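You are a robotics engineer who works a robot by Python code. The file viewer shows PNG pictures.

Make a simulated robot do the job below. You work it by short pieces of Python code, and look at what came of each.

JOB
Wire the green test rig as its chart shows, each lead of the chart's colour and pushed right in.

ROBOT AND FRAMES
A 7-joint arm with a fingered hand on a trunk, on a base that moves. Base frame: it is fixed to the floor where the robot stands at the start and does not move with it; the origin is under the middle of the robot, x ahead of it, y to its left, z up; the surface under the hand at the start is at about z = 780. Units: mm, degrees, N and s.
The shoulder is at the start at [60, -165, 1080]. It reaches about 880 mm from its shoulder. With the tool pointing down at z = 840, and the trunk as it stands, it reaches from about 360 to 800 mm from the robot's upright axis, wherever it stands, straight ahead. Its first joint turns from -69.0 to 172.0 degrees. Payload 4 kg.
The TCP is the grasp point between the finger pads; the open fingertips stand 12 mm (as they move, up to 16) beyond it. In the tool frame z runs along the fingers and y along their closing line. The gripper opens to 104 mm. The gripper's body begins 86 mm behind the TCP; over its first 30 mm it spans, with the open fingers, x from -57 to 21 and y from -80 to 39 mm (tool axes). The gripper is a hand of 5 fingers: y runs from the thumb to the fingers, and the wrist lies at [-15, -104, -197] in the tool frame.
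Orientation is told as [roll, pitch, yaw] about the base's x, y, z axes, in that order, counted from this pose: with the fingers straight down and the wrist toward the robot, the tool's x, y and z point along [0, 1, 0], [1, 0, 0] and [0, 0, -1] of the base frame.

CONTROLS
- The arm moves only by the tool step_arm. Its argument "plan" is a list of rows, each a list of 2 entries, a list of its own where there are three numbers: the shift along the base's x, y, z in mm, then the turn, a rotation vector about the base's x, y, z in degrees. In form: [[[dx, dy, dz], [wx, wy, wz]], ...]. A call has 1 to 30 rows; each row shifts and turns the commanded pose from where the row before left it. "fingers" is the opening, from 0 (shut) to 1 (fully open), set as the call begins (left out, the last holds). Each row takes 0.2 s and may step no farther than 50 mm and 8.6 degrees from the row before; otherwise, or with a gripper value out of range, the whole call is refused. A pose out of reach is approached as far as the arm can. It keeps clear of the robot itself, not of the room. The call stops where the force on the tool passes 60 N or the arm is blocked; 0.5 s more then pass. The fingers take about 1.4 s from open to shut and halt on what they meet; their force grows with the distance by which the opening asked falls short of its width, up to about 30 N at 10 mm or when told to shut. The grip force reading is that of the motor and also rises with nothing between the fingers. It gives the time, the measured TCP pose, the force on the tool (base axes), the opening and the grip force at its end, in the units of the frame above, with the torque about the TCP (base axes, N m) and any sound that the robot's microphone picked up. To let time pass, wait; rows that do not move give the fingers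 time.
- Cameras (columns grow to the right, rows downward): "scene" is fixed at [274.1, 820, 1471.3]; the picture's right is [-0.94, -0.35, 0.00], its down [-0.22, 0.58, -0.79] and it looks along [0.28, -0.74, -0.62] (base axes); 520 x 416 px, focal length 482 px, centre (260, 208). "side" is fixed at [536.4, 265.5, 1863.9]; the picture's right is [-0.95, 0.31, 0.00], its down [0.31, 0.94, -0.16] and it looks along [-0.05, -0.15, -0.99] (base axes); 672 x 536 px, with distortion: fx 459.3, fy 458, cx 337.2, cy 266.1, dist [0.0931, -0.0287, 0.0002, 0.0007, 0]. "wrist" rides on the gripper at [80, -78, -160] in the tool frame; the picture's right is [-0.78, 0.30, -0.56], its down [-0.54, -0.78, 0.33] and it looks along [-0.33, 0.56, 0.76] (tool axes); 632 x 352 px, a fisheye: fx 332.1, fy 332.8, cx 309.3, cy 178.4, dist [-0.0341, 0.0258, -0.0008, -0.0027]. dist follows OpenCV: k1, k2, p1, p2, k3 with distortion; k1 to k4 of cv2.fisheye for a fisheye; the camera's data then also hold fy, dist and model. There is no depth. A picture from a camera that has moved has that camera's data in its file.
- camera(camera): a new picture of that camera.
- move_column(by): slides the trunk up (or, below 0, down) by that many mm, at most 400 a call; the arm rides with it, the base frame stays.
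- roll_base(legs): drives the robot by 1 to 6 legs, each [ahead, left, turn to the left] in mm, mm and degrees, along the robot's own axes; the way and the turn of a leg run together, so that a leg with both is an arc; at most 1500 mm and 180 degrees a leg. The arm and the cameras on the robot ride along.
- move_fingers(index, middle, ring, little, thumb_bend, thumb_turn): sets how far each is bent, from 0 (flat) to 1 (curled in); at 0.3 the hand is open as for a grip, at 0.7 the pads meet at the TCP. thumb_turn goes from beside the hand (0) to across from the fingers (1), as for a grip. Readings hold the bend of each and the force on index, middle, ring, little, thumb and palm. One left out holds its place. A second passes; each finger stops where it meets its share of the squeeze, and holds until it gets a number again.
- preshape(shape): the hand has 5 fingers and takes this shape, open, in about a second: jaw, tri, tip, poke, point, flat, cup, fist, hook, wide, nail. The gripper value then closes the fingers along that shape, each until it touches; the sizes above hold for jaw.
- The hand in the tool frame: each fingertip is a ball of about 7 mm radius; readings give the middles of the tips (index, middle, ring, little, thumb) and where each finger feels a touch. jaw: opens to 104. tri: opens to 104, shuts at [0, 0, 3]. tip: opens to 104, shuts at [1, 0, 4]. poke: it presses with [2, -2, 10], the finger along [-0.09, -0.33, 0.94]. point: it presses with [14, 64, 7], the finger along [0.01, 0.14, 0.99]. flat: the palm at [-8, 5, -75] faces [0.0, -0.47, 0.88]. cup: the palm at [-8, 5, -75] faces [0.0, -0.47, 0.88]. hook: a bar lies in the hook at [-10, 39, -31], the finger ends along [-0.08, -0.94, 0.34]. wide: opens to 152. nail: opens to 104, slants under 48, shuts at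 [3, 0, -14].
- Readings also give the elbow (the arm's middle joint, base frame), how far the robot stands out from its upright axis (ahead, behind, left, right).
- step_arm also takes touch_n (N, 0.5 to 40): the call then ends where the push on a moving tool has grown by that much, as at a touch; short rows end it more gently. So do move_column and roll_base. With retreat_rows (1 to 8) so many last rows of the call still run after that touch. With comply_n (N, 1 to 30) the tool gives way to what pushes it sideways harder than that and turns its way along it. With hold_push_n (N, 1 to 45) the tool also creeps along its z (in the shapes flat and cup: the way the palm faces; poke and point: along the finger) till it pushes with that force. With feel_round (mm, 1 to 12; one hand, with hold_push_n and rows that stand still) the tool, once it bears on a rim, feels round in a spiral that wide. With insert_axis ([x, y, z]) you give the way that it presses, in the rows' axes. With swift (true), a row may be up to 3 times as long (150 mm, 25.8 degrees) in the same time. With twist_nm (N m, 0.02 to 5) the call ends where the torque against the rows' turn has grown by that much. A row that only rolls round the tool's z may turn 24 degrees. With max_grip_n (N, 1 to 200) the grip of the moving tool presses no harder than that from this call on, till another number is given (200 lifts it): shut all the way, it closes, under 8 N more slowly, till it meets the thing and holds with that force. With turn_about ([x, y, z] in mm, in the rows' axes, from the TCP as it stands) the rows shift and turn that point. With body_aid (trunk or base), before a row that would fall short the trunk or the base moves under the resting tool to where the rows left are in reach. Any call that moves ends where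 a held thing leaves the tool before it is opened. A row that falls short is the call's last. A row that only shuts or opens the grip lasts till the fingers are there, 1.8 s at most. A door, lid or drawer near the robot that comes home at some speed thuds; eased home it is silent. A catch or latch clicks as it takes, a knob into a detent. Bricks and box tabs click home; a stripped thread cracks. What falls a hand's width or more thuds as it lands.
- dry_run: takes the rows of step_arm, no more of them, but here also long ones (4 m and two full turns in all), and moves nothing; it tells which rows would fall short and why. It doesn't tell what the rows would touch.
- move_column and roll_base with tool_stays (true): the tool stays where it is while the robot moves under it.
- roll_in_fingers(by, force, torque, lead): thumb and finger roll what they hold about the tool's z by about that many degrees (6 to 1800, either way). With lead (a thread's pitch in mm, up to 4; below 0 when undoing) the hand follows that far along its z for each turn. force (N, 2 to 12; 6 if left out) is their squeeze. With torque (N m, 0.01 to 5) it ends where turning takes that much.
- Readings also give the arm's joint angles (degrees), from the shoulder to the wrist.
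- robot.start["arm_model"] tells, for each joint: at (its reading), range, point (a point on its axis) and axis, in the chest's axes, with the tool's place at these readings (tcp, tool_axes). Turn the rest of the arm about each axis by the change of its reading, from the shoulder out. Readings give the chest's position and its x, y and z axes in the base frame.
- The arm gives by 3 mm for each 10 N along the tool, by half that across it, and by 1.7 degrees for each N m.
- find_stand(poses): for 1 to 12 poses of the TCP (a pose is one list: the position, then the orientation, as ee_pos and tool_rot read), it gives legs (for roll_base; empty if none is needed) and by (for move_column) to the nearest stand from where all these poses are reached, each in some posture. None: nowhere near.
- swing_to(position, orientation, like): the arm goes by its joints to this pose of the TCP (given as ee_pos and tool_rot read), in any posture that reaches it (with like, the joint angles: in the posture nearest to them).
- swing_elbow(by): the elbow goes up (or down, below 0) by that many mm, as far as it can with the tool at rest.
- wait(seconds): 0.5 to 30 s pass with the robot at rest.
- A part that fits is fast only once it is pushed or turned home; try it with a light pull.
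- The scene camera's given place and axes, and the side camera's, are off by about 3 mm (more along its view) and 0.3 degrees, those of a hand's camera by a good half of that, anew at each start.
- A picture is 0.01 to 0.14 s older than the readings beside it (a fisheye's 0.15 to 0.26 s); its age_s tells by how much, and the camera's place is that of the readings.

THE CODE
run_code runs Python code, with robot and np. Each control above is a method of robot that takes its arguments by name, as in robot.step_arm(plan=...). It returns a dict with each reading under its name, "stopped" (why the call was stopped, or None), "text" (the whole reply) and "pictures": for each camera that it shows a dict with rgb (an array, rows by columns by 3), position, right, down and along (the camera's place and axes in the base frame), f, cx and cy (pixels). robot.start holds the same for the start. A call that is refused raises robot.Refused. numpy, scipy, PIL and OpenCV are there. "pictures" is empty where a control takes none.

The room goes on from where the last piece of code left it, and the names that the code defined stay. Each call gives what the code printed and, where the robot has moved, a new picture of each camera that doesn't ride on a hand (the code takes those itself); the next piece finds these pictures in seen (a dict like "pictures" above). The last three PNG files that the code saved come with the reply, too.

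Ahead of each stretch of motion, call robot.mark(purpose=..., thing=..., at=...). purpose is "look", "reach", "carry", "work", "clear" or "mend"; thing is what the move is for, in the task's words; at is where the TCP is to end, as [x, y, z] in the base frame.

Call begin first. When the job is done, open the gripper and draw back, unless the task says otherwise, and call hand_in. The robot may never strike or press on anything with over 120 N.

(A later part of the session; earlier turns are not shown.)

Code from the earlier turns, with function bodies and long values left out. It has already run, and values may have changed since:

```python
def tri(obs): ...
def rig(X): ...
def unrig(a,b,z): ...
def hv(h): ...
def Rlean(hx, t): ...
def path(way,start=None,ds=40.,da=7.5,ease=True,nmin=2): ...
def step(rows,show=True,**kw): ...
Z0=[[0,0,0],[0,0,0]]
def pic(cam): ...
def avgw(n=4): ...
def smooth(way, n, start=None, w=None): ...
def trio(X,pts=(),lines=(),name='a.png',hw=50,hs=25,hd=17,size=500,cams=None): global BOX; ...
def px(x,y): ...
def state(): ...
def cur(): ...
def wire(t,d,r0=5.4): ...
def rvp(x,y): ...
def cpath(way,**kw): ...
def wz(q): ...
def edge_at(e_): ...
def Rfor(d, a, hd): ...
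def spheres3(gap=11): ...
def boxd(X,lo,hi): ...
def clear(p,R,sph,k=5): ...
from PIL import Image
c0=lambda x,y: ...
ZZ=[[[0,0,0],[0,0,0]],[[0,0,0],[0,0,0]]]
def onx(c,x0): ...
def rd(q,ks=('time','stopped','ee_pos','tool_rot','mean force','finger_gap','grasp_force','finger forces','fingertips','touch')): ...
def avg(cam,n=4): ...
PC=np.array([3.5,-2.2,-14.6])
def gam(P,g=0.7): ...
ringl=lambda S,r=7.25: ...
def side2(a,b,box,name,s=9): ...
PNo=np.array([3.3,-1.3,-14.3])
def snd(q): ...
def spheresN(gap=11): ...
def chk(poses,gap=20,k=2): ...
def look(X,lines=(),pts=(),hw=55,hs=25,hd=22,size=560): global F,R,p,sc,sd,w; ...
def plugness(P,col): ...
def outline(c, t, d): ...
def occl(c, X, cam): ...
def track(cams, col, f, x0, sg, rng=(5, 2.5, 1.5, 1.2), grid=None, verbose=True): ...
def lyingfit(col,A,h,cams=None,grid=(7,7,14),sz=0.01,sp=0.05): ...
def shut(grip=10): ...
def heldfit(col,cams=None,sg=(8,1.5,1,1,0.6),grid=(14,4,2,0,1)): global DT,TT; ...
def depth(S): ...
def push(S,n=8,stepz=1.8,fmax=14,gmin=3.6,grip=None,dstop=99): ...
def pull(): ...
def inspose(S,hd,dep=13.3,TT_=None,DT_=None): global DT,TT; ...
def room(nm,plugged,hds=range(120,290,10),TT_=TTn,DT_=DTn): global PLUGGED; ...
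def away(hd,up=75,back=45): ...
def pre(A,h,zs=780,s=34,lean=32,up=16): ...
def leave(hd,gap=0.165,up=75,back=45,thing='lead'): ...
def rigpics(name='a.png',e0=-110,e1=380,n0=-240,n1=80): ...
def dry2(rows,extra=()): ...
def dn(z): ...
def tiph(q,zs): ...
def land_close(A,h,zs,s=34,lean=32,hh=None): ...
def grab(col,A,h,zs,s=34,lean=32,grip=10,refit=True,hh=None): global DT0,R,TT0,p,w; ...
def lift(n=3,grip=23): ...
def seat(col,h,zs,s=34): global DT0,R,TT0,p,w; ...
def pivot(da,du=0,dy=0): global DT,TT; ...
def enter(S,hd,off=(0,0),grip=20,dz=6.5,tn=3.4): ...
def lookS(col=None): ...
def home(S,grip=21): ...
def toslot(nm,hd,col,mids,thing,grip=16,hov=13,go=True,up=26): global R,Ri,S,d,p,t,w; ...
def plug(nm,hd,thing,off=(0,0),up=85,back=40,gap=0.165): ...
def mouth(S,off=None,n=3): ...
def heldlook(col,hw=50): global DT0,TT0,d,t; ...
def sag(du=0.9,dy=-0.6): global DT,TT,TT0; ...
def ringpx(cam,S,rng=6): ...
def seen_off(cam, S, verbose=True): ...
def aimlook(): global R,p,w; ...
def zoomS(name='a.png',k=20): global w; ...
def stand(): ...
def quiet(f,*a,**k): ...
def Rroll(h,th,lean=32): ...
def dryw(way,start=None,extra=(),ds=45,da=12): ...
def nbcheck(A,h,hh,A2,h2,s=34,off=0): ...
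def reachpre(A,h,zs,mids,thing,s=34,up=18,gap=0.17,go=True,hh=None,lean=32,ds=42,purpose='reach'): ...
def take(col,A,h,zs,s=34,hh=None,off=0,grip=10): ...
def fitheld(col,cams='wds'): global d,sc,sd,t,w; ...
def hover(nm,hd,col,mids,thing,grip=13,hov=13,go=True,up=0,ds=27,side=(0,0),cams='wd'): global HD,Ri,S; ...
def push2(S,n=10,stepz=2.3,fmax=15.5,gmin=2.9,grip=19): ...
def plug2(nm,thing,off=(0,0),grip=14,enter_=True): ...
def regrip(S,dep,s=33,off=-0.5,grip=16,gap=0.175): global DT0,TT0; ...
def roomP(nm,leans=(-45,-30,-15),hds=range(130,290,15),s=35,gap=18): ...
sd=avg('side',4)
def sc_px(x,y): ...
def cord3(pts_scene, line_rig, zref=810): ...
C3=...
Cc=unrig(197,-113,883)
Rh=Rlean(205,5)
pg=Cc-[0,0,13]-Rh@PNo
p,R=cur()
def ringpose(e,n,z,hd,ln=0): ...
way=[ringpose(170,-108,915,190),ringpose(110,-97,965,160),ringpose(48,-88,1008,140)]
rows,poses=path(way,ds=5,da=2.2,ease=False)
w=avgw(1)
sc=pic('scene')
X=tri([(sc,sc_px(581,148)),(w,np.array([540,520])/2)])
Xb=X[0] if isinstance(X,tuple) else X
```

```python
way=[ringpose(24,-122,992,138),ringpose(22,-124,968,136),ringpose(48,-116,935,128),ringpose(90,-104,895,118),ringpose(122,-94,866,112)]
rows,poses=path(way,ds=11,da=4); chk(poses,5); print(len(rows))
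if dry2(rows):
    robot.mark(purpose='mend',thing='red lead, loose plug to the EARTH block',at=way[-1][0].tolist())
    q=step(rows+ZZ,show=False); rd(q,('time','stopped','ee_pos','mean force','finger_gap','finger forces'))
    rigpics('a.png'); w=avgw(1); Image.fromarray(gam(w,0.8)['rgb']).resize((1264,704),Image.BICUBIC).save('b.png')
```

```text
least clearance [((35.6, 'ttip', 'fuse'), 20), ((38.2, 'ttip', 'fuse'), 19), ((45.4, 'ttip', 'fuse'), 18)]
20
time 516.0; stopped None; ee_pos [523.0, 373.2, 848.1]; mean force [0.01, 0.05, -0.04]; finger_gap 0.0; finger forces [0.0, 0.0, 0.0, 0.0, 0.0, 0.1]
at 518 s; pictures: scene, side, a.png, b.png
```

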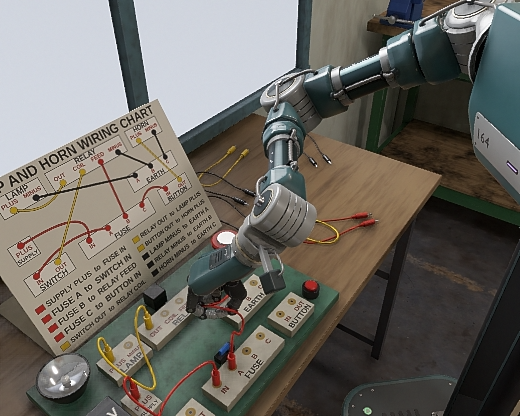

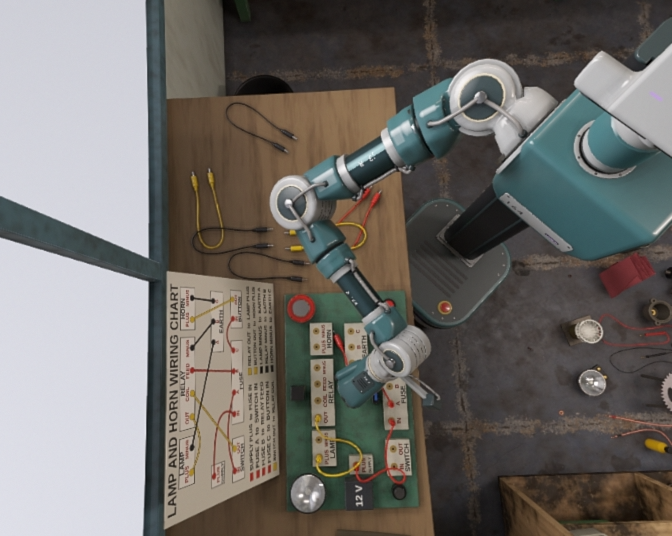

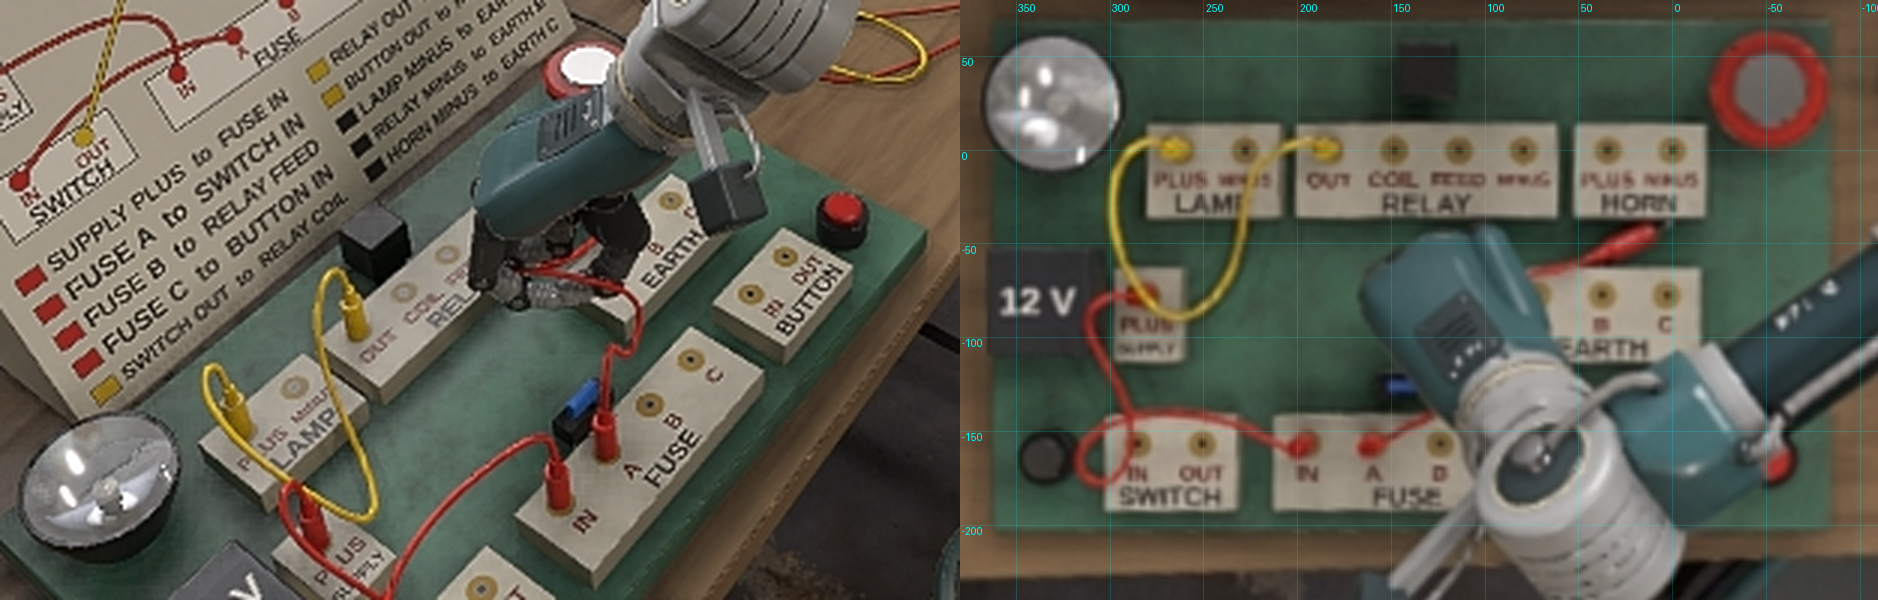

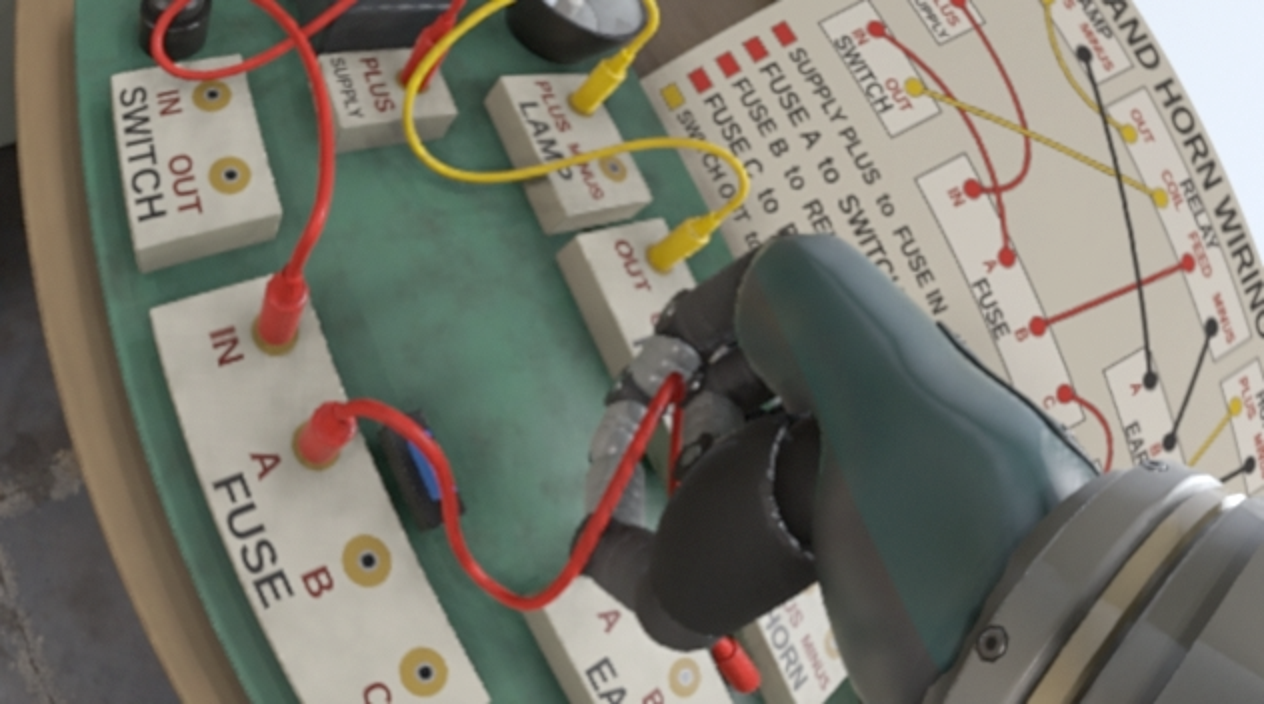

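```python
way=[ringpose(95,-104,915,114),ringpose(66,-120,965,116),ringpose(52,-134,978,116)]
rows=smooth(way,14)
if dry2(rows):
    robot.mark(purpose='mend',thing='red lead, loose plug to the EARTH block',at=way[-1][0].tolist())
    q=step(rows+ZZ*2,show=False); rd(q,('time','stopped','ee_pos','mean force','finger_gap','finger forces'))
    w=avgw(1); sc=pic('scene'); sd=pic('side'); trio(unrig(35,-90,850),hw=110,hs=55,hd=45,size=620,cams=(gam(w,0.8),sc,sd))
```

```text
time 524.0; stopped None; ee_pos [467.7, 318.9, 958.7]; mean force [0.0, 0.28, -0.13]; finger_gap 0.0; finger forces [0.0, 0.0, 0.0, 0.1, 0.0, 0.0]
at 525 s; pictures: scene, side, a.png
```

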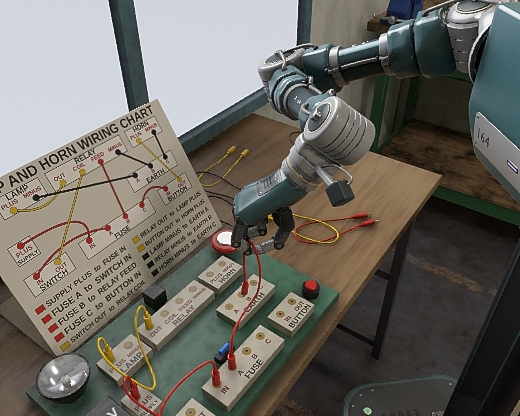

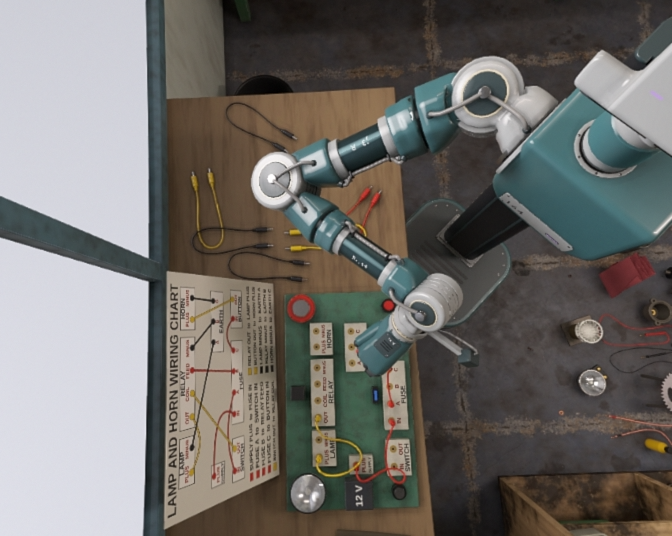

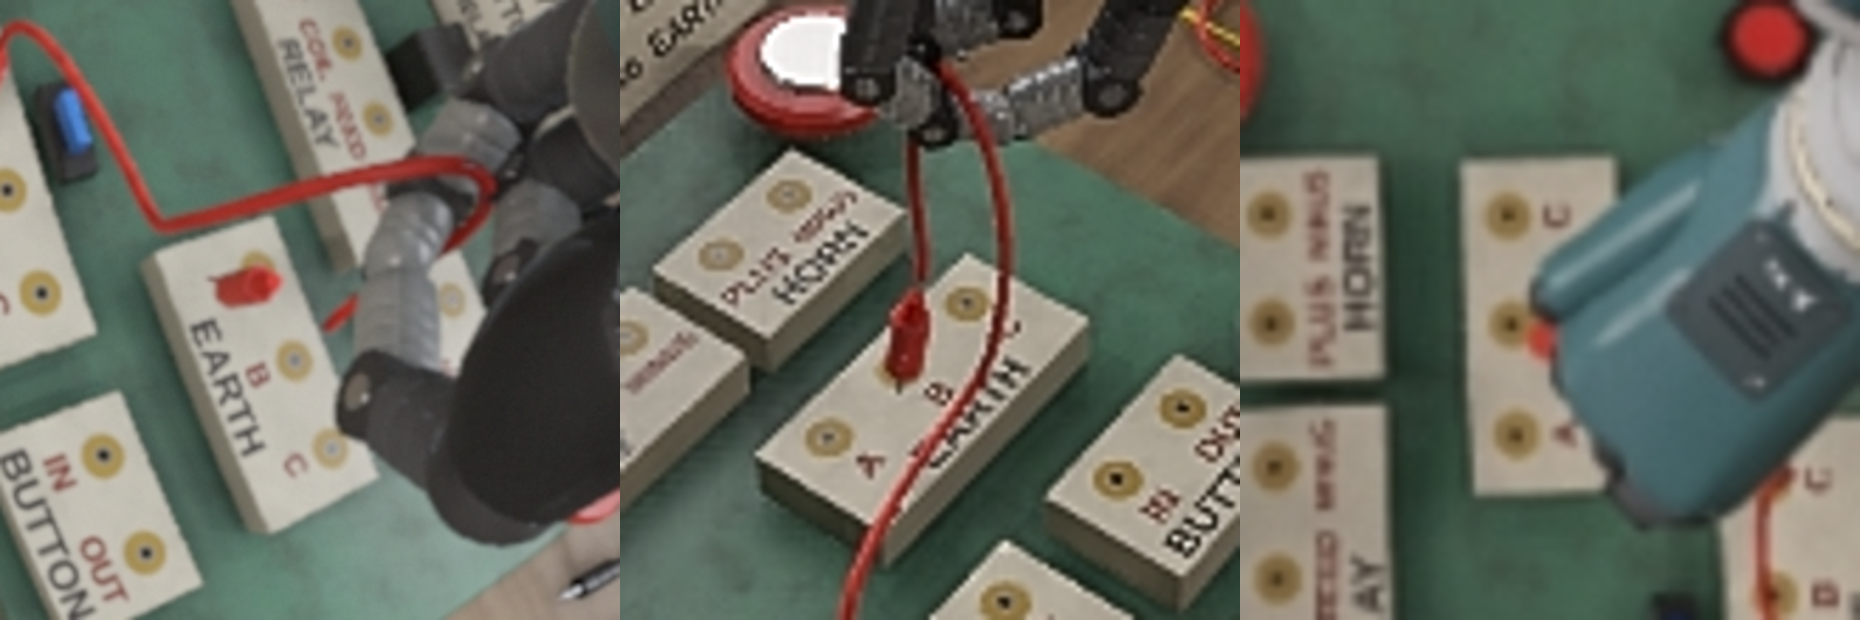

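```python
print(rig(tri([px(908,345),px(243,288)])[0]),rig(tri([px(908,345),px(1545,343)])[0]))
ims=[pic('scene') for i in range(4)]; ws=[pic('wrist') for i in range(2)]
I=Image.new('RGB',(1800,450))
for i,P in enumerate(ims): I.paste(Image.fromarray(P['rgb']).crop((215,260,275,320)).resize((450,450),Image.BICUBIC),(450*i,0))
I.save('a.png')
```

```text
[  67.32 -110.14  874.62] [ 43.72 -87.2  842.21]
at 528 s; pictures: a.png
```

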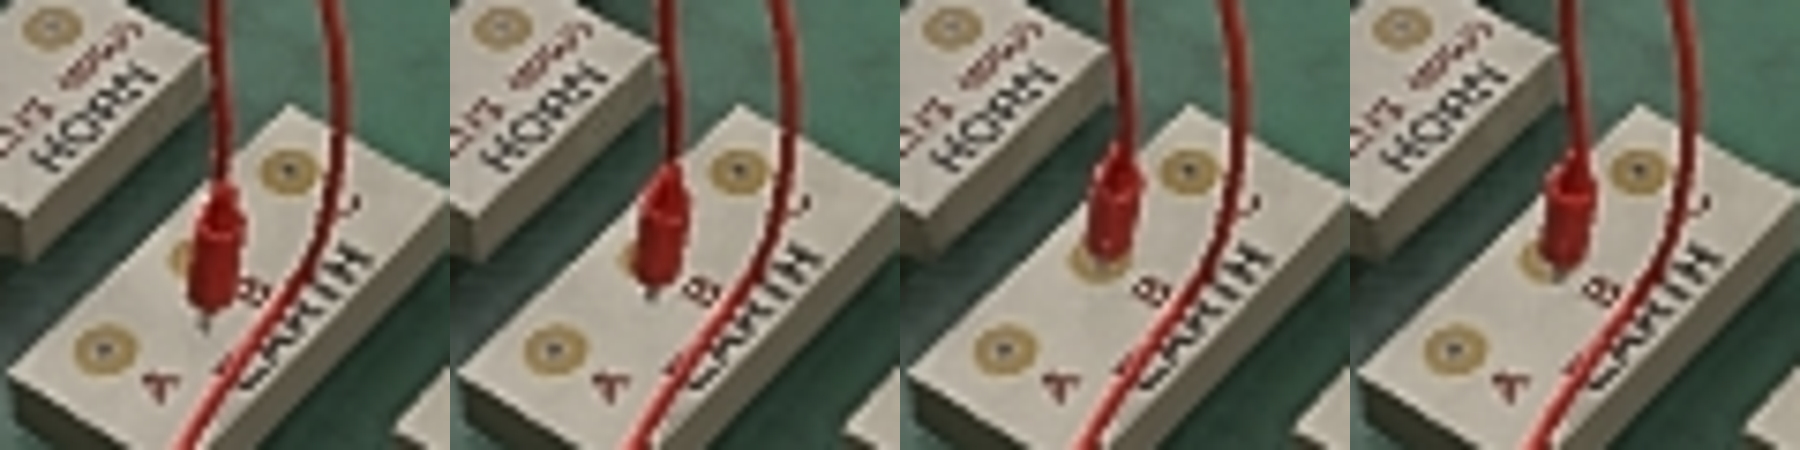

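```python
def crook(e,n,z,hd):
    Rr=Rlean(hd,0); return (unrig(e,n,z)-28*hv(hd-90)-Rr@(PC+[0,0,-5]),Rr)
way=[crook(52,-100,982,90),crook(42,-93,978,66),crook(44,-93,964,65),crook(78,-87,948,65),crook(108,-80,920,65)]
rows,poses=path(way,ds=9,da=5.5); chk(poses,5); print(len(rows))
if dry2(rows):
    robot.mark(purpose='mend',thing='red lead, loose plug to the EARTH block',at=way[-1][0].tolist())
    q=step(rows+ZZ,show=False); rd(q,('time','stopped','ee_pos','mean force','finger_gap','finger forces'))
    rigpics('b.png'); w=avgw(1); sc=pic('scene'); sd=pic('side'); trio(unrig(55,-90,840),hw=110,hs=55,hd=45,size=620,cams=(gam(w,0.8),sc,sd))
```

```text
least clearance [((65.9, 'tIP', 'FUSE_A'), 21), ((68.9, 'tIP', 'FUSE_A'), 20), ((76.2, 'tIP', 'FUSE_A'), 19)]
21
time 535.0; stopped None; ee_pos [504.8, 364.7, 899.0]; mean force [-0.48, 0.01, 0.03]; finger_gap 0.0; finger forces [0.0, 0.1, 0.0, 0.0, 0.1, 0.0]
at 535 s; pictures: scene, side, b.png, a.png
```

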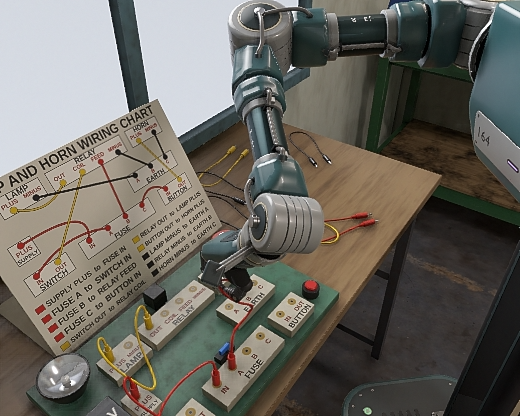

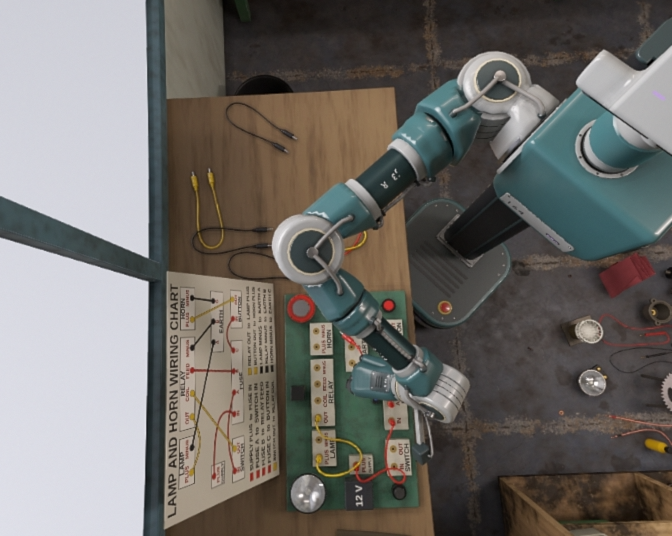

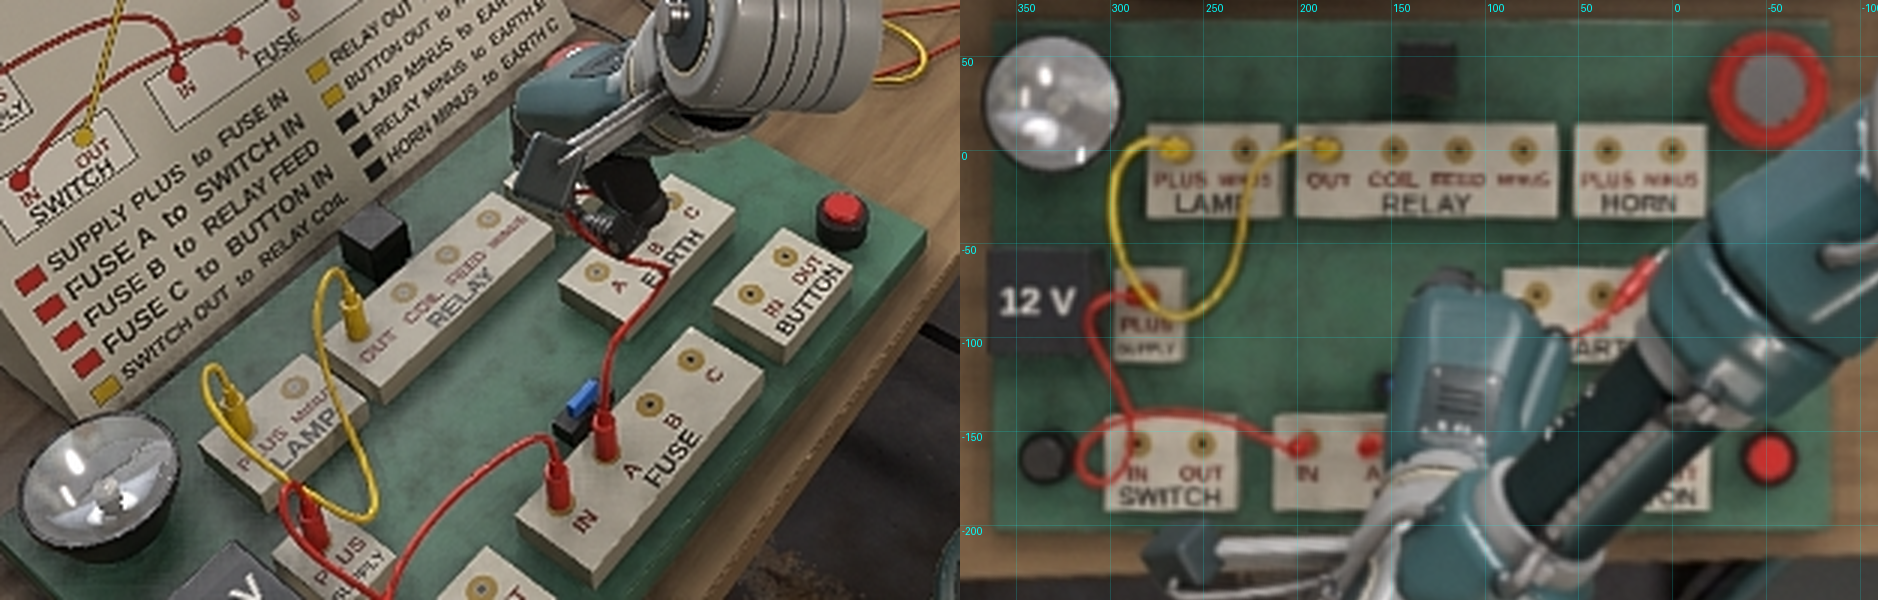

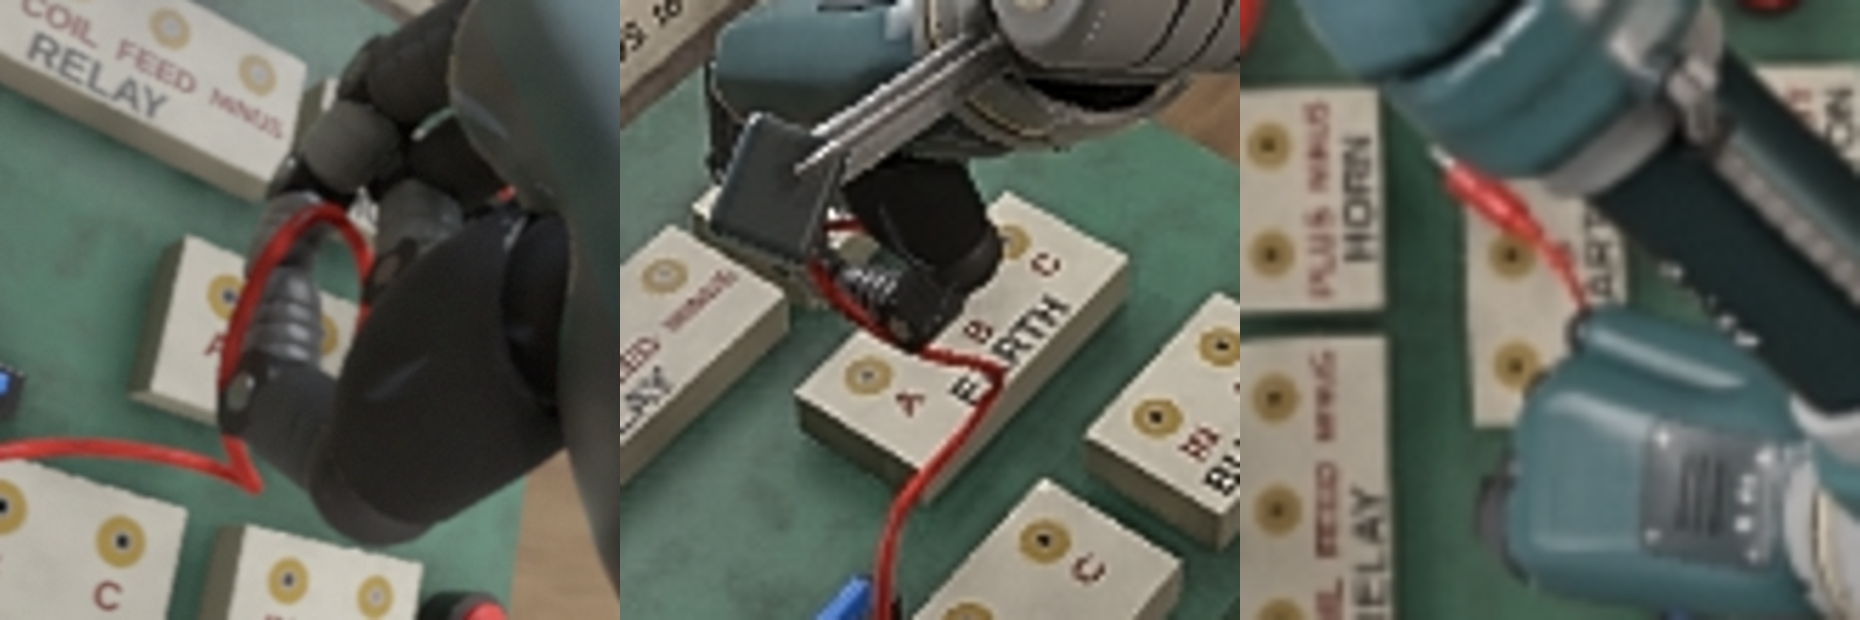

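```python
way=[crook(132,-73,890,65),crook(152,-66,866,65)]
rows,poses=path(way,ds=7,da=5.5); chk(poses,5); print(len(rows))
if dry2(rows):
    q=step(rows+ZZ,show=False); rd(q,('time','stopped','ee_pos','mean force','finger_gap','finger forces'))
    rigpics('b.png'); w=avgw(1); sc=pic('scene'); sd=pic('side'); trio(unrig(75,-90,840),hw=130,hs=55,hd=45,size=620,cams=(gam(w,0.8),sc,sd))
```

```text
least clearance [((20.7, 'tIP', 'FUSE_A'), 11), ((20.8, 'tIP', 'FUSE_A'), 10), ((21.9, 'tIP', 'FUSE_A'), 9)]
11
time 537.7; stopped None; ee_pos [531.6, 404.2, 849.1]; mean force [-0.25, -0.04, 0.29]; finger_gap 0.0; finger forces [0.0, 0.1, 0.0, 0.0, 0.0, 0.0]
at 538 s; pictures: scene, side, b.png, a.png
```

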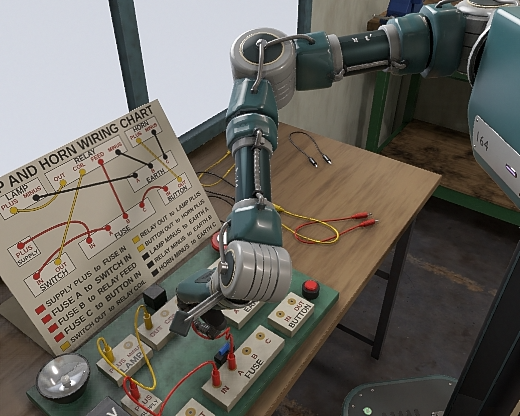

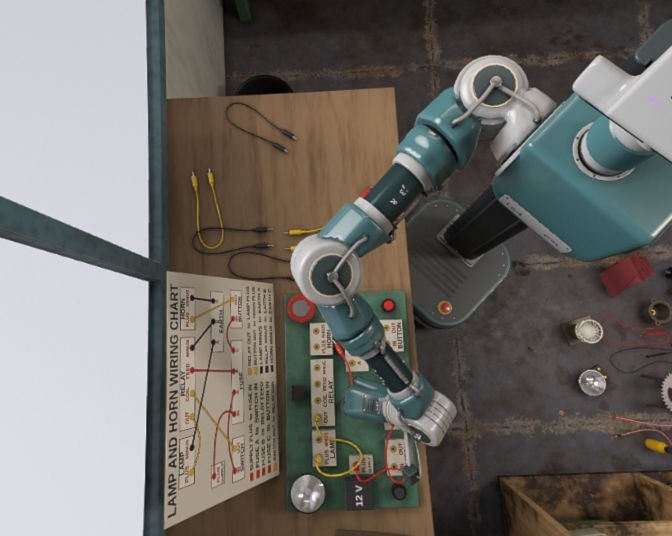

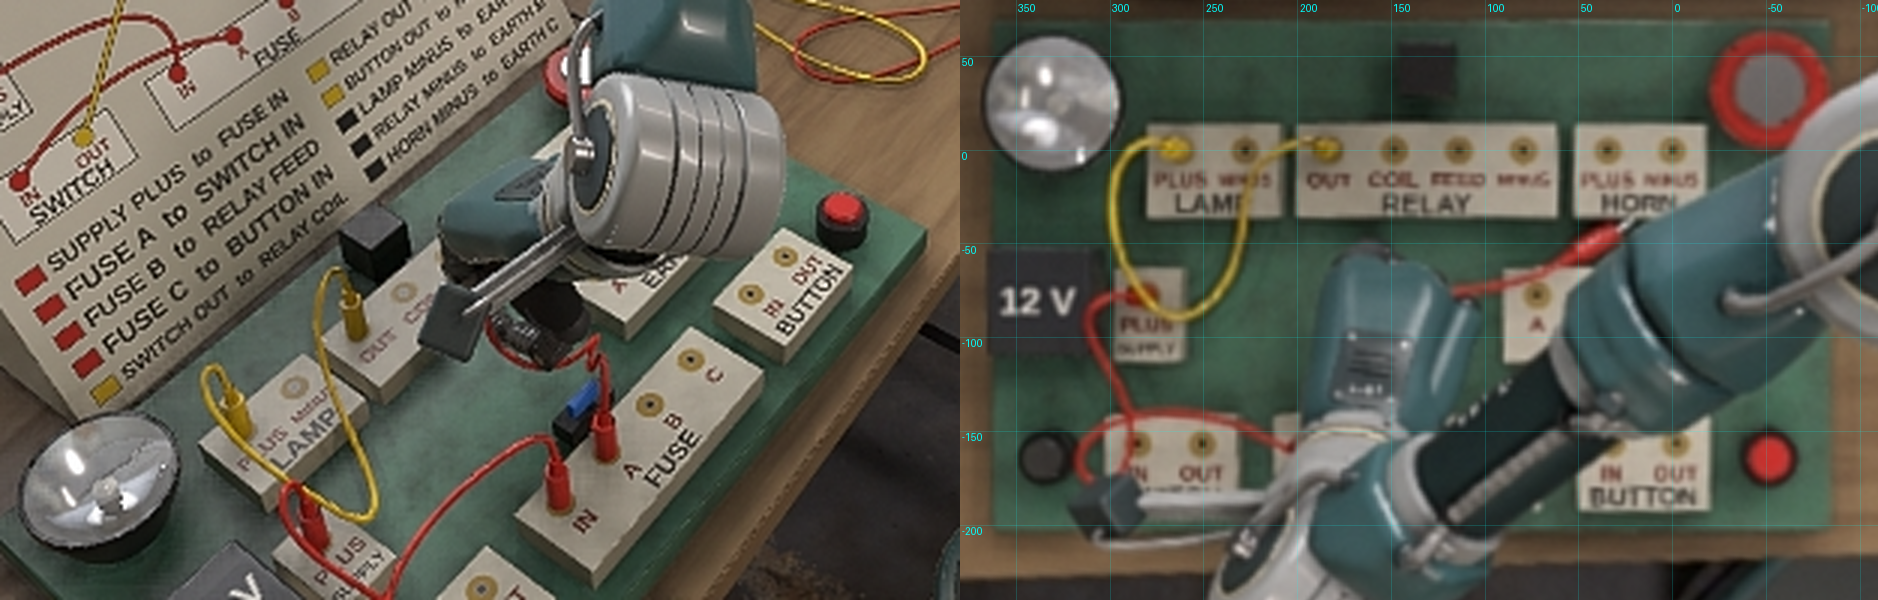

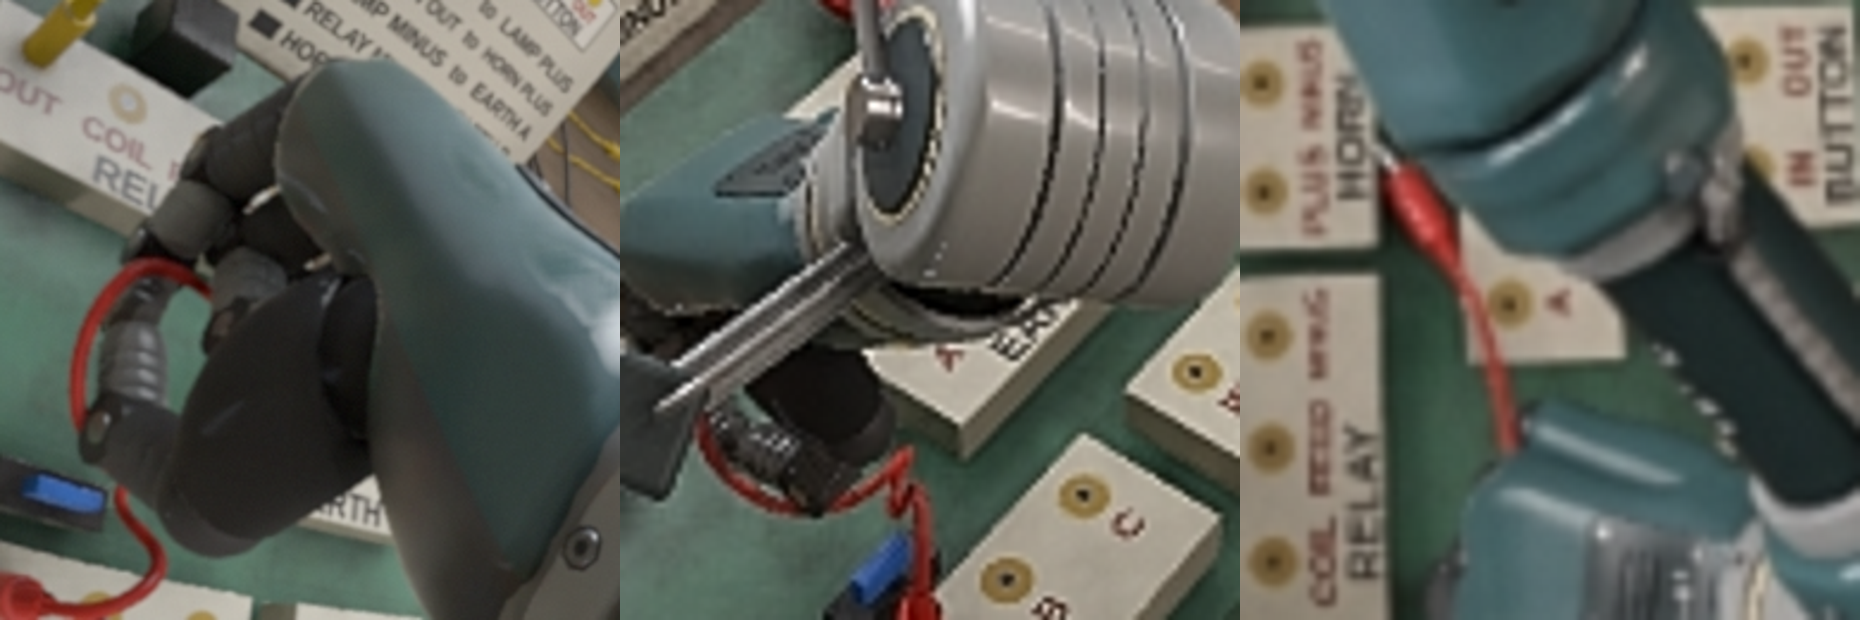

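```python
way=[ringpose(120,-95,915,72),ringpose(75,-105,985,85)]
r1=smooth(way,9); r2=path([ringpose(55,-112,1038,92)],start=way[-1],ds=6,da=3,ease=False)[0]; r3=smooth([ringpose(58,-122,965,92)],8,start=ringpose(55,-112,1038,92))
if dry2(r1+r2+r3):
    robot.mark(purpose='mend',thing='red lead, loose plug to the EARTH block',at=ringpose(58,-122,965,92)[0].tolist())
    q=step(r1,show=False); q=step(r2,touch_n=6,show=False); rd(q,('stopped','wrist_force'))
    if not q['stopped']: q=step(r3+ZZ,show=False)
    w=avgw(1); sc=pic('scene'); sd=pic('side'); trio(unrig(45,-100,860),hw=110,hs=55,hd=45,size=620,cams=(gam(w,0.8),sc,sd))
```

```text
stopped stopped in row 10: the force on the tool changed by as much as was asked; the commanded pose now lies on the row's line, as far along as the tool got; wrist_force [-1.2, 2.5, -4.6]
at 544 s; pictures: scene, side, a.png
```

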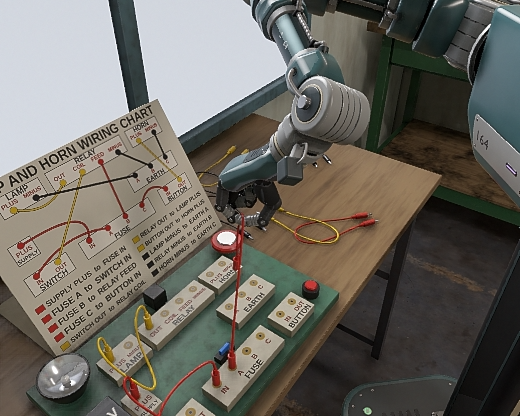

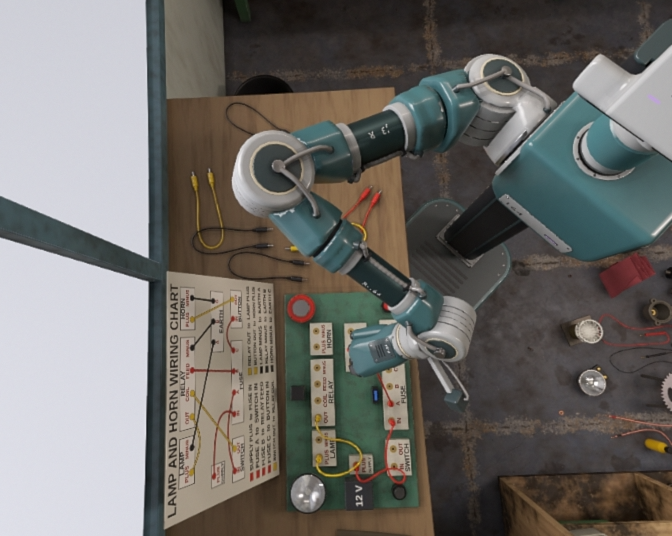

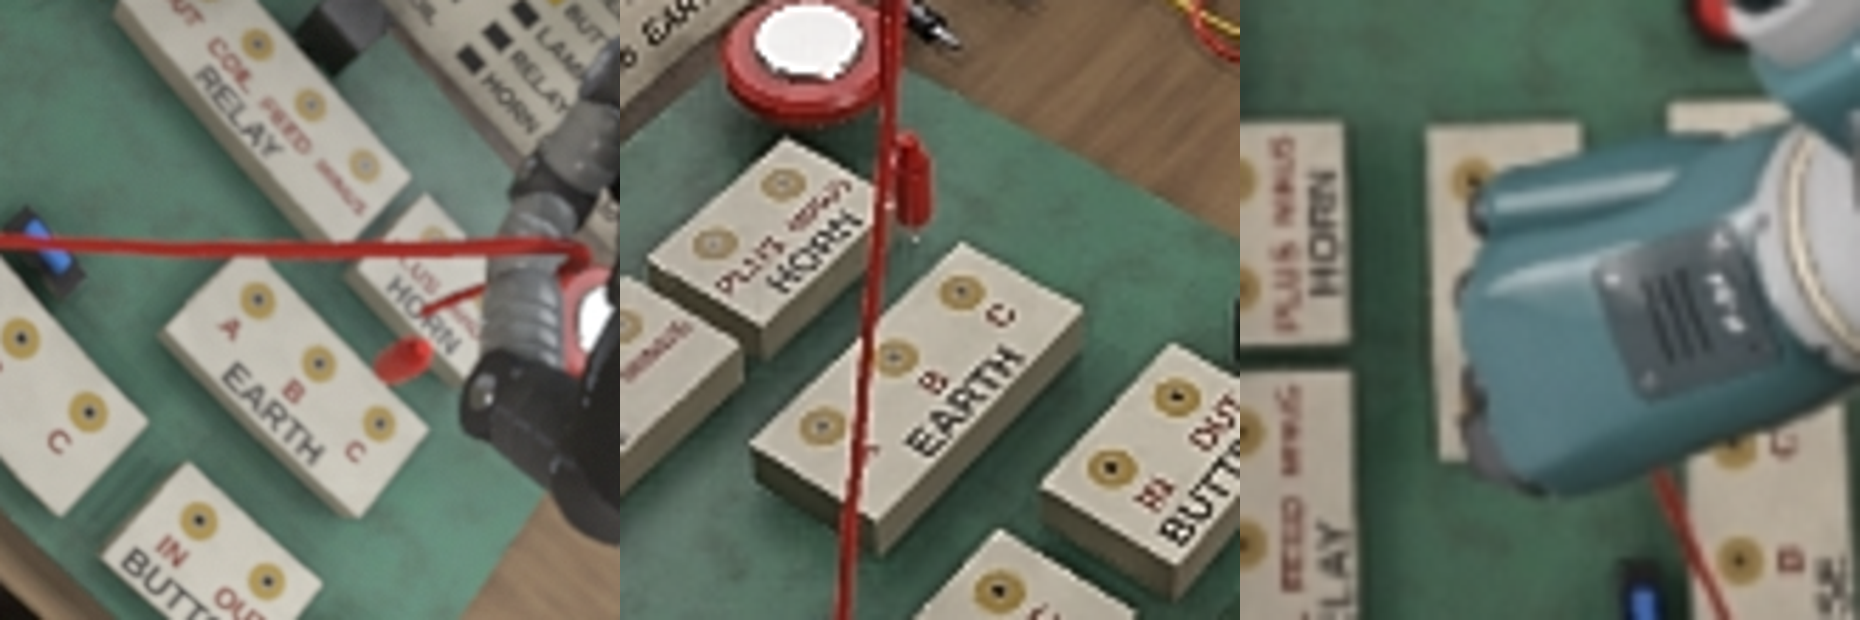

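```python
Xb=rig(tri([px(915,190),px(403,360)])[0]); p,R=cur(); Xr=rig(p+R@(PC+[0,0,-5])); print(Xb,Xr,Xb-Xr)
o_=Xb-Xr; dz=-o_[2]+27
e0,n0=44-o_[0],-104-o_[1]; print(e0,n0,819+dz)
way=[ringpose(e0,n0,819+dz+12,88),ringpose(e0+2,n0+4,819+dz-4,86),ringpose(e0+10,n0+42,819+dz-17,82),ringpose(e0+18,n0+84,819+dz-45,78)]
rows,poses=path(way,ds=9,da=5); print(len(rows),[rig(x[0]).round() for x in way])
if dry2(rows):
    q=step(rows+ZZ,show=False); rd(q,('time','stopped','mean force'))
    rigpics('b.png'); w=avgw(1); sc=pic('scene'); sd=pic('side'); trio(unrig(50,-75,840),hw=120,hs=55,hd=45,size=620,cams=(gam(w,0.8),sc,sd))
```

```text
[ 33.48 -84.57 894.35] [  58.63 -110.77 1024.45] [ -25.16   26.2  -130.11]
69.15527641413046 -130.2010568471244 976.1084856890108
18 [array([  66., -127.,  969.]), array([  68., -123.,  953.]), array([ 76., -86., 940.]), array([ 84., -44., 912.])]
time 550.7; stopped None; mean force [0.34, -0.2, 0.17]
at 551 s; pictures: scene, side, b.png, a.png
```

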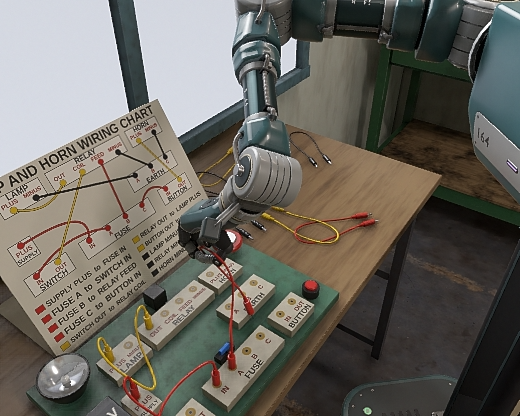

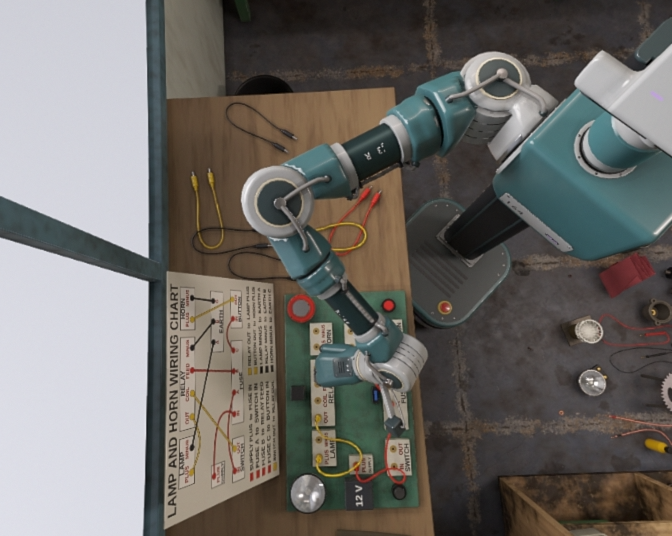

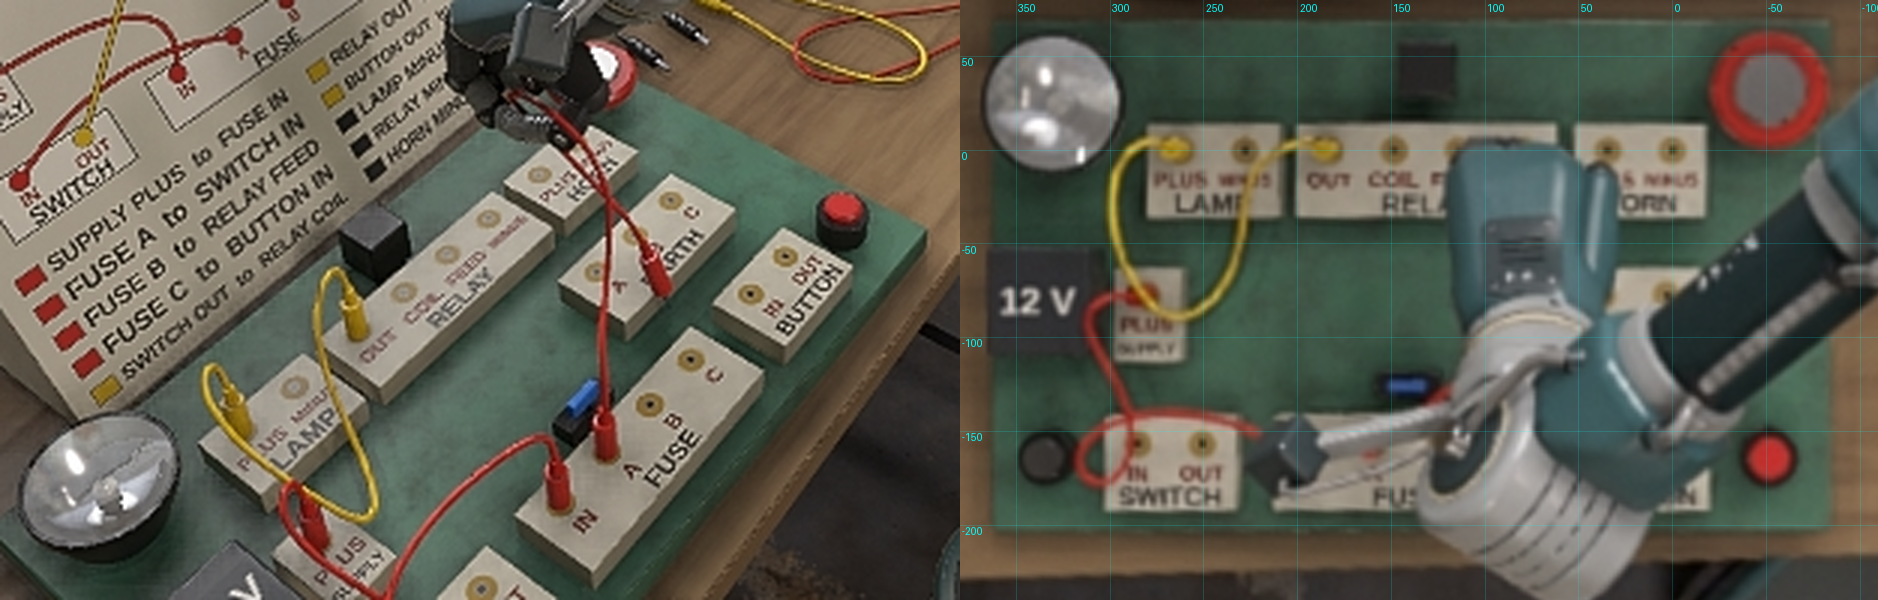

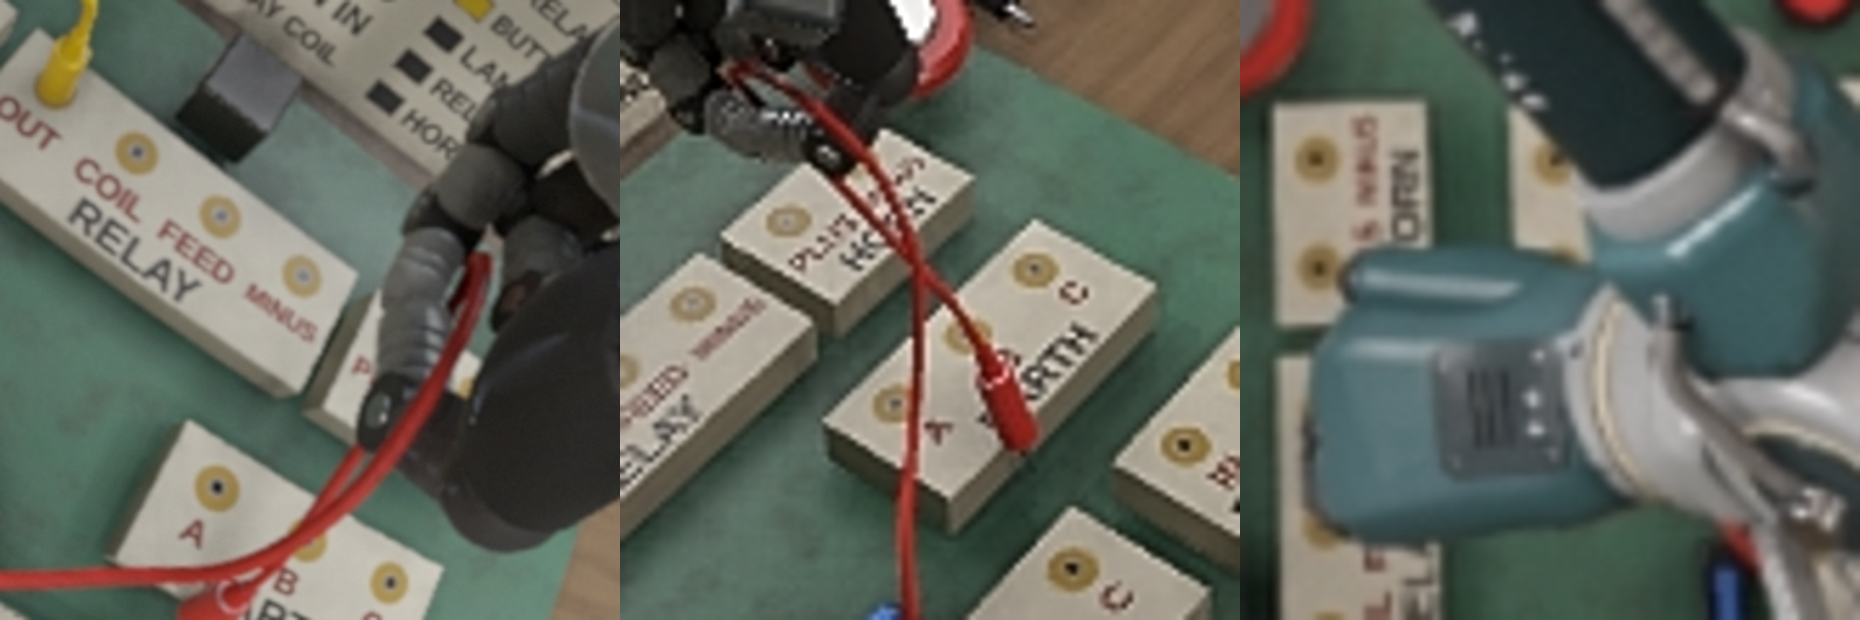

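```python
way=[ringpose(86,-10,918,76),ringpose(86,22,893,75)]
rows,poses=path(way,ds=8,da=5); chk(poses,5)
if dry2(rows):
    q=step(rows+ZZ,show=False); rd(q,('time','stopped','mean force'))
    rigpics('b.png'); w=avgw(1); sc=pic('scene'); sd=pic('side'); trio(unrig(50,-75,840),hw=140,hs=55,hd=45,size=620,cams=(gam(w,0.8),sc,sd))
```

```text
least clearance [((56.2, 'itip', 'relaycube'), 10), ((58.3, 'itip', 'relaycube'), 9), ((63.3, 'itip', 'relaycube'), 8)]
time 553.2; stopped None; mean force [-0.83, 0.85, 0.04]
at 553 s; pictures: scene, side, b.png, a.png
```

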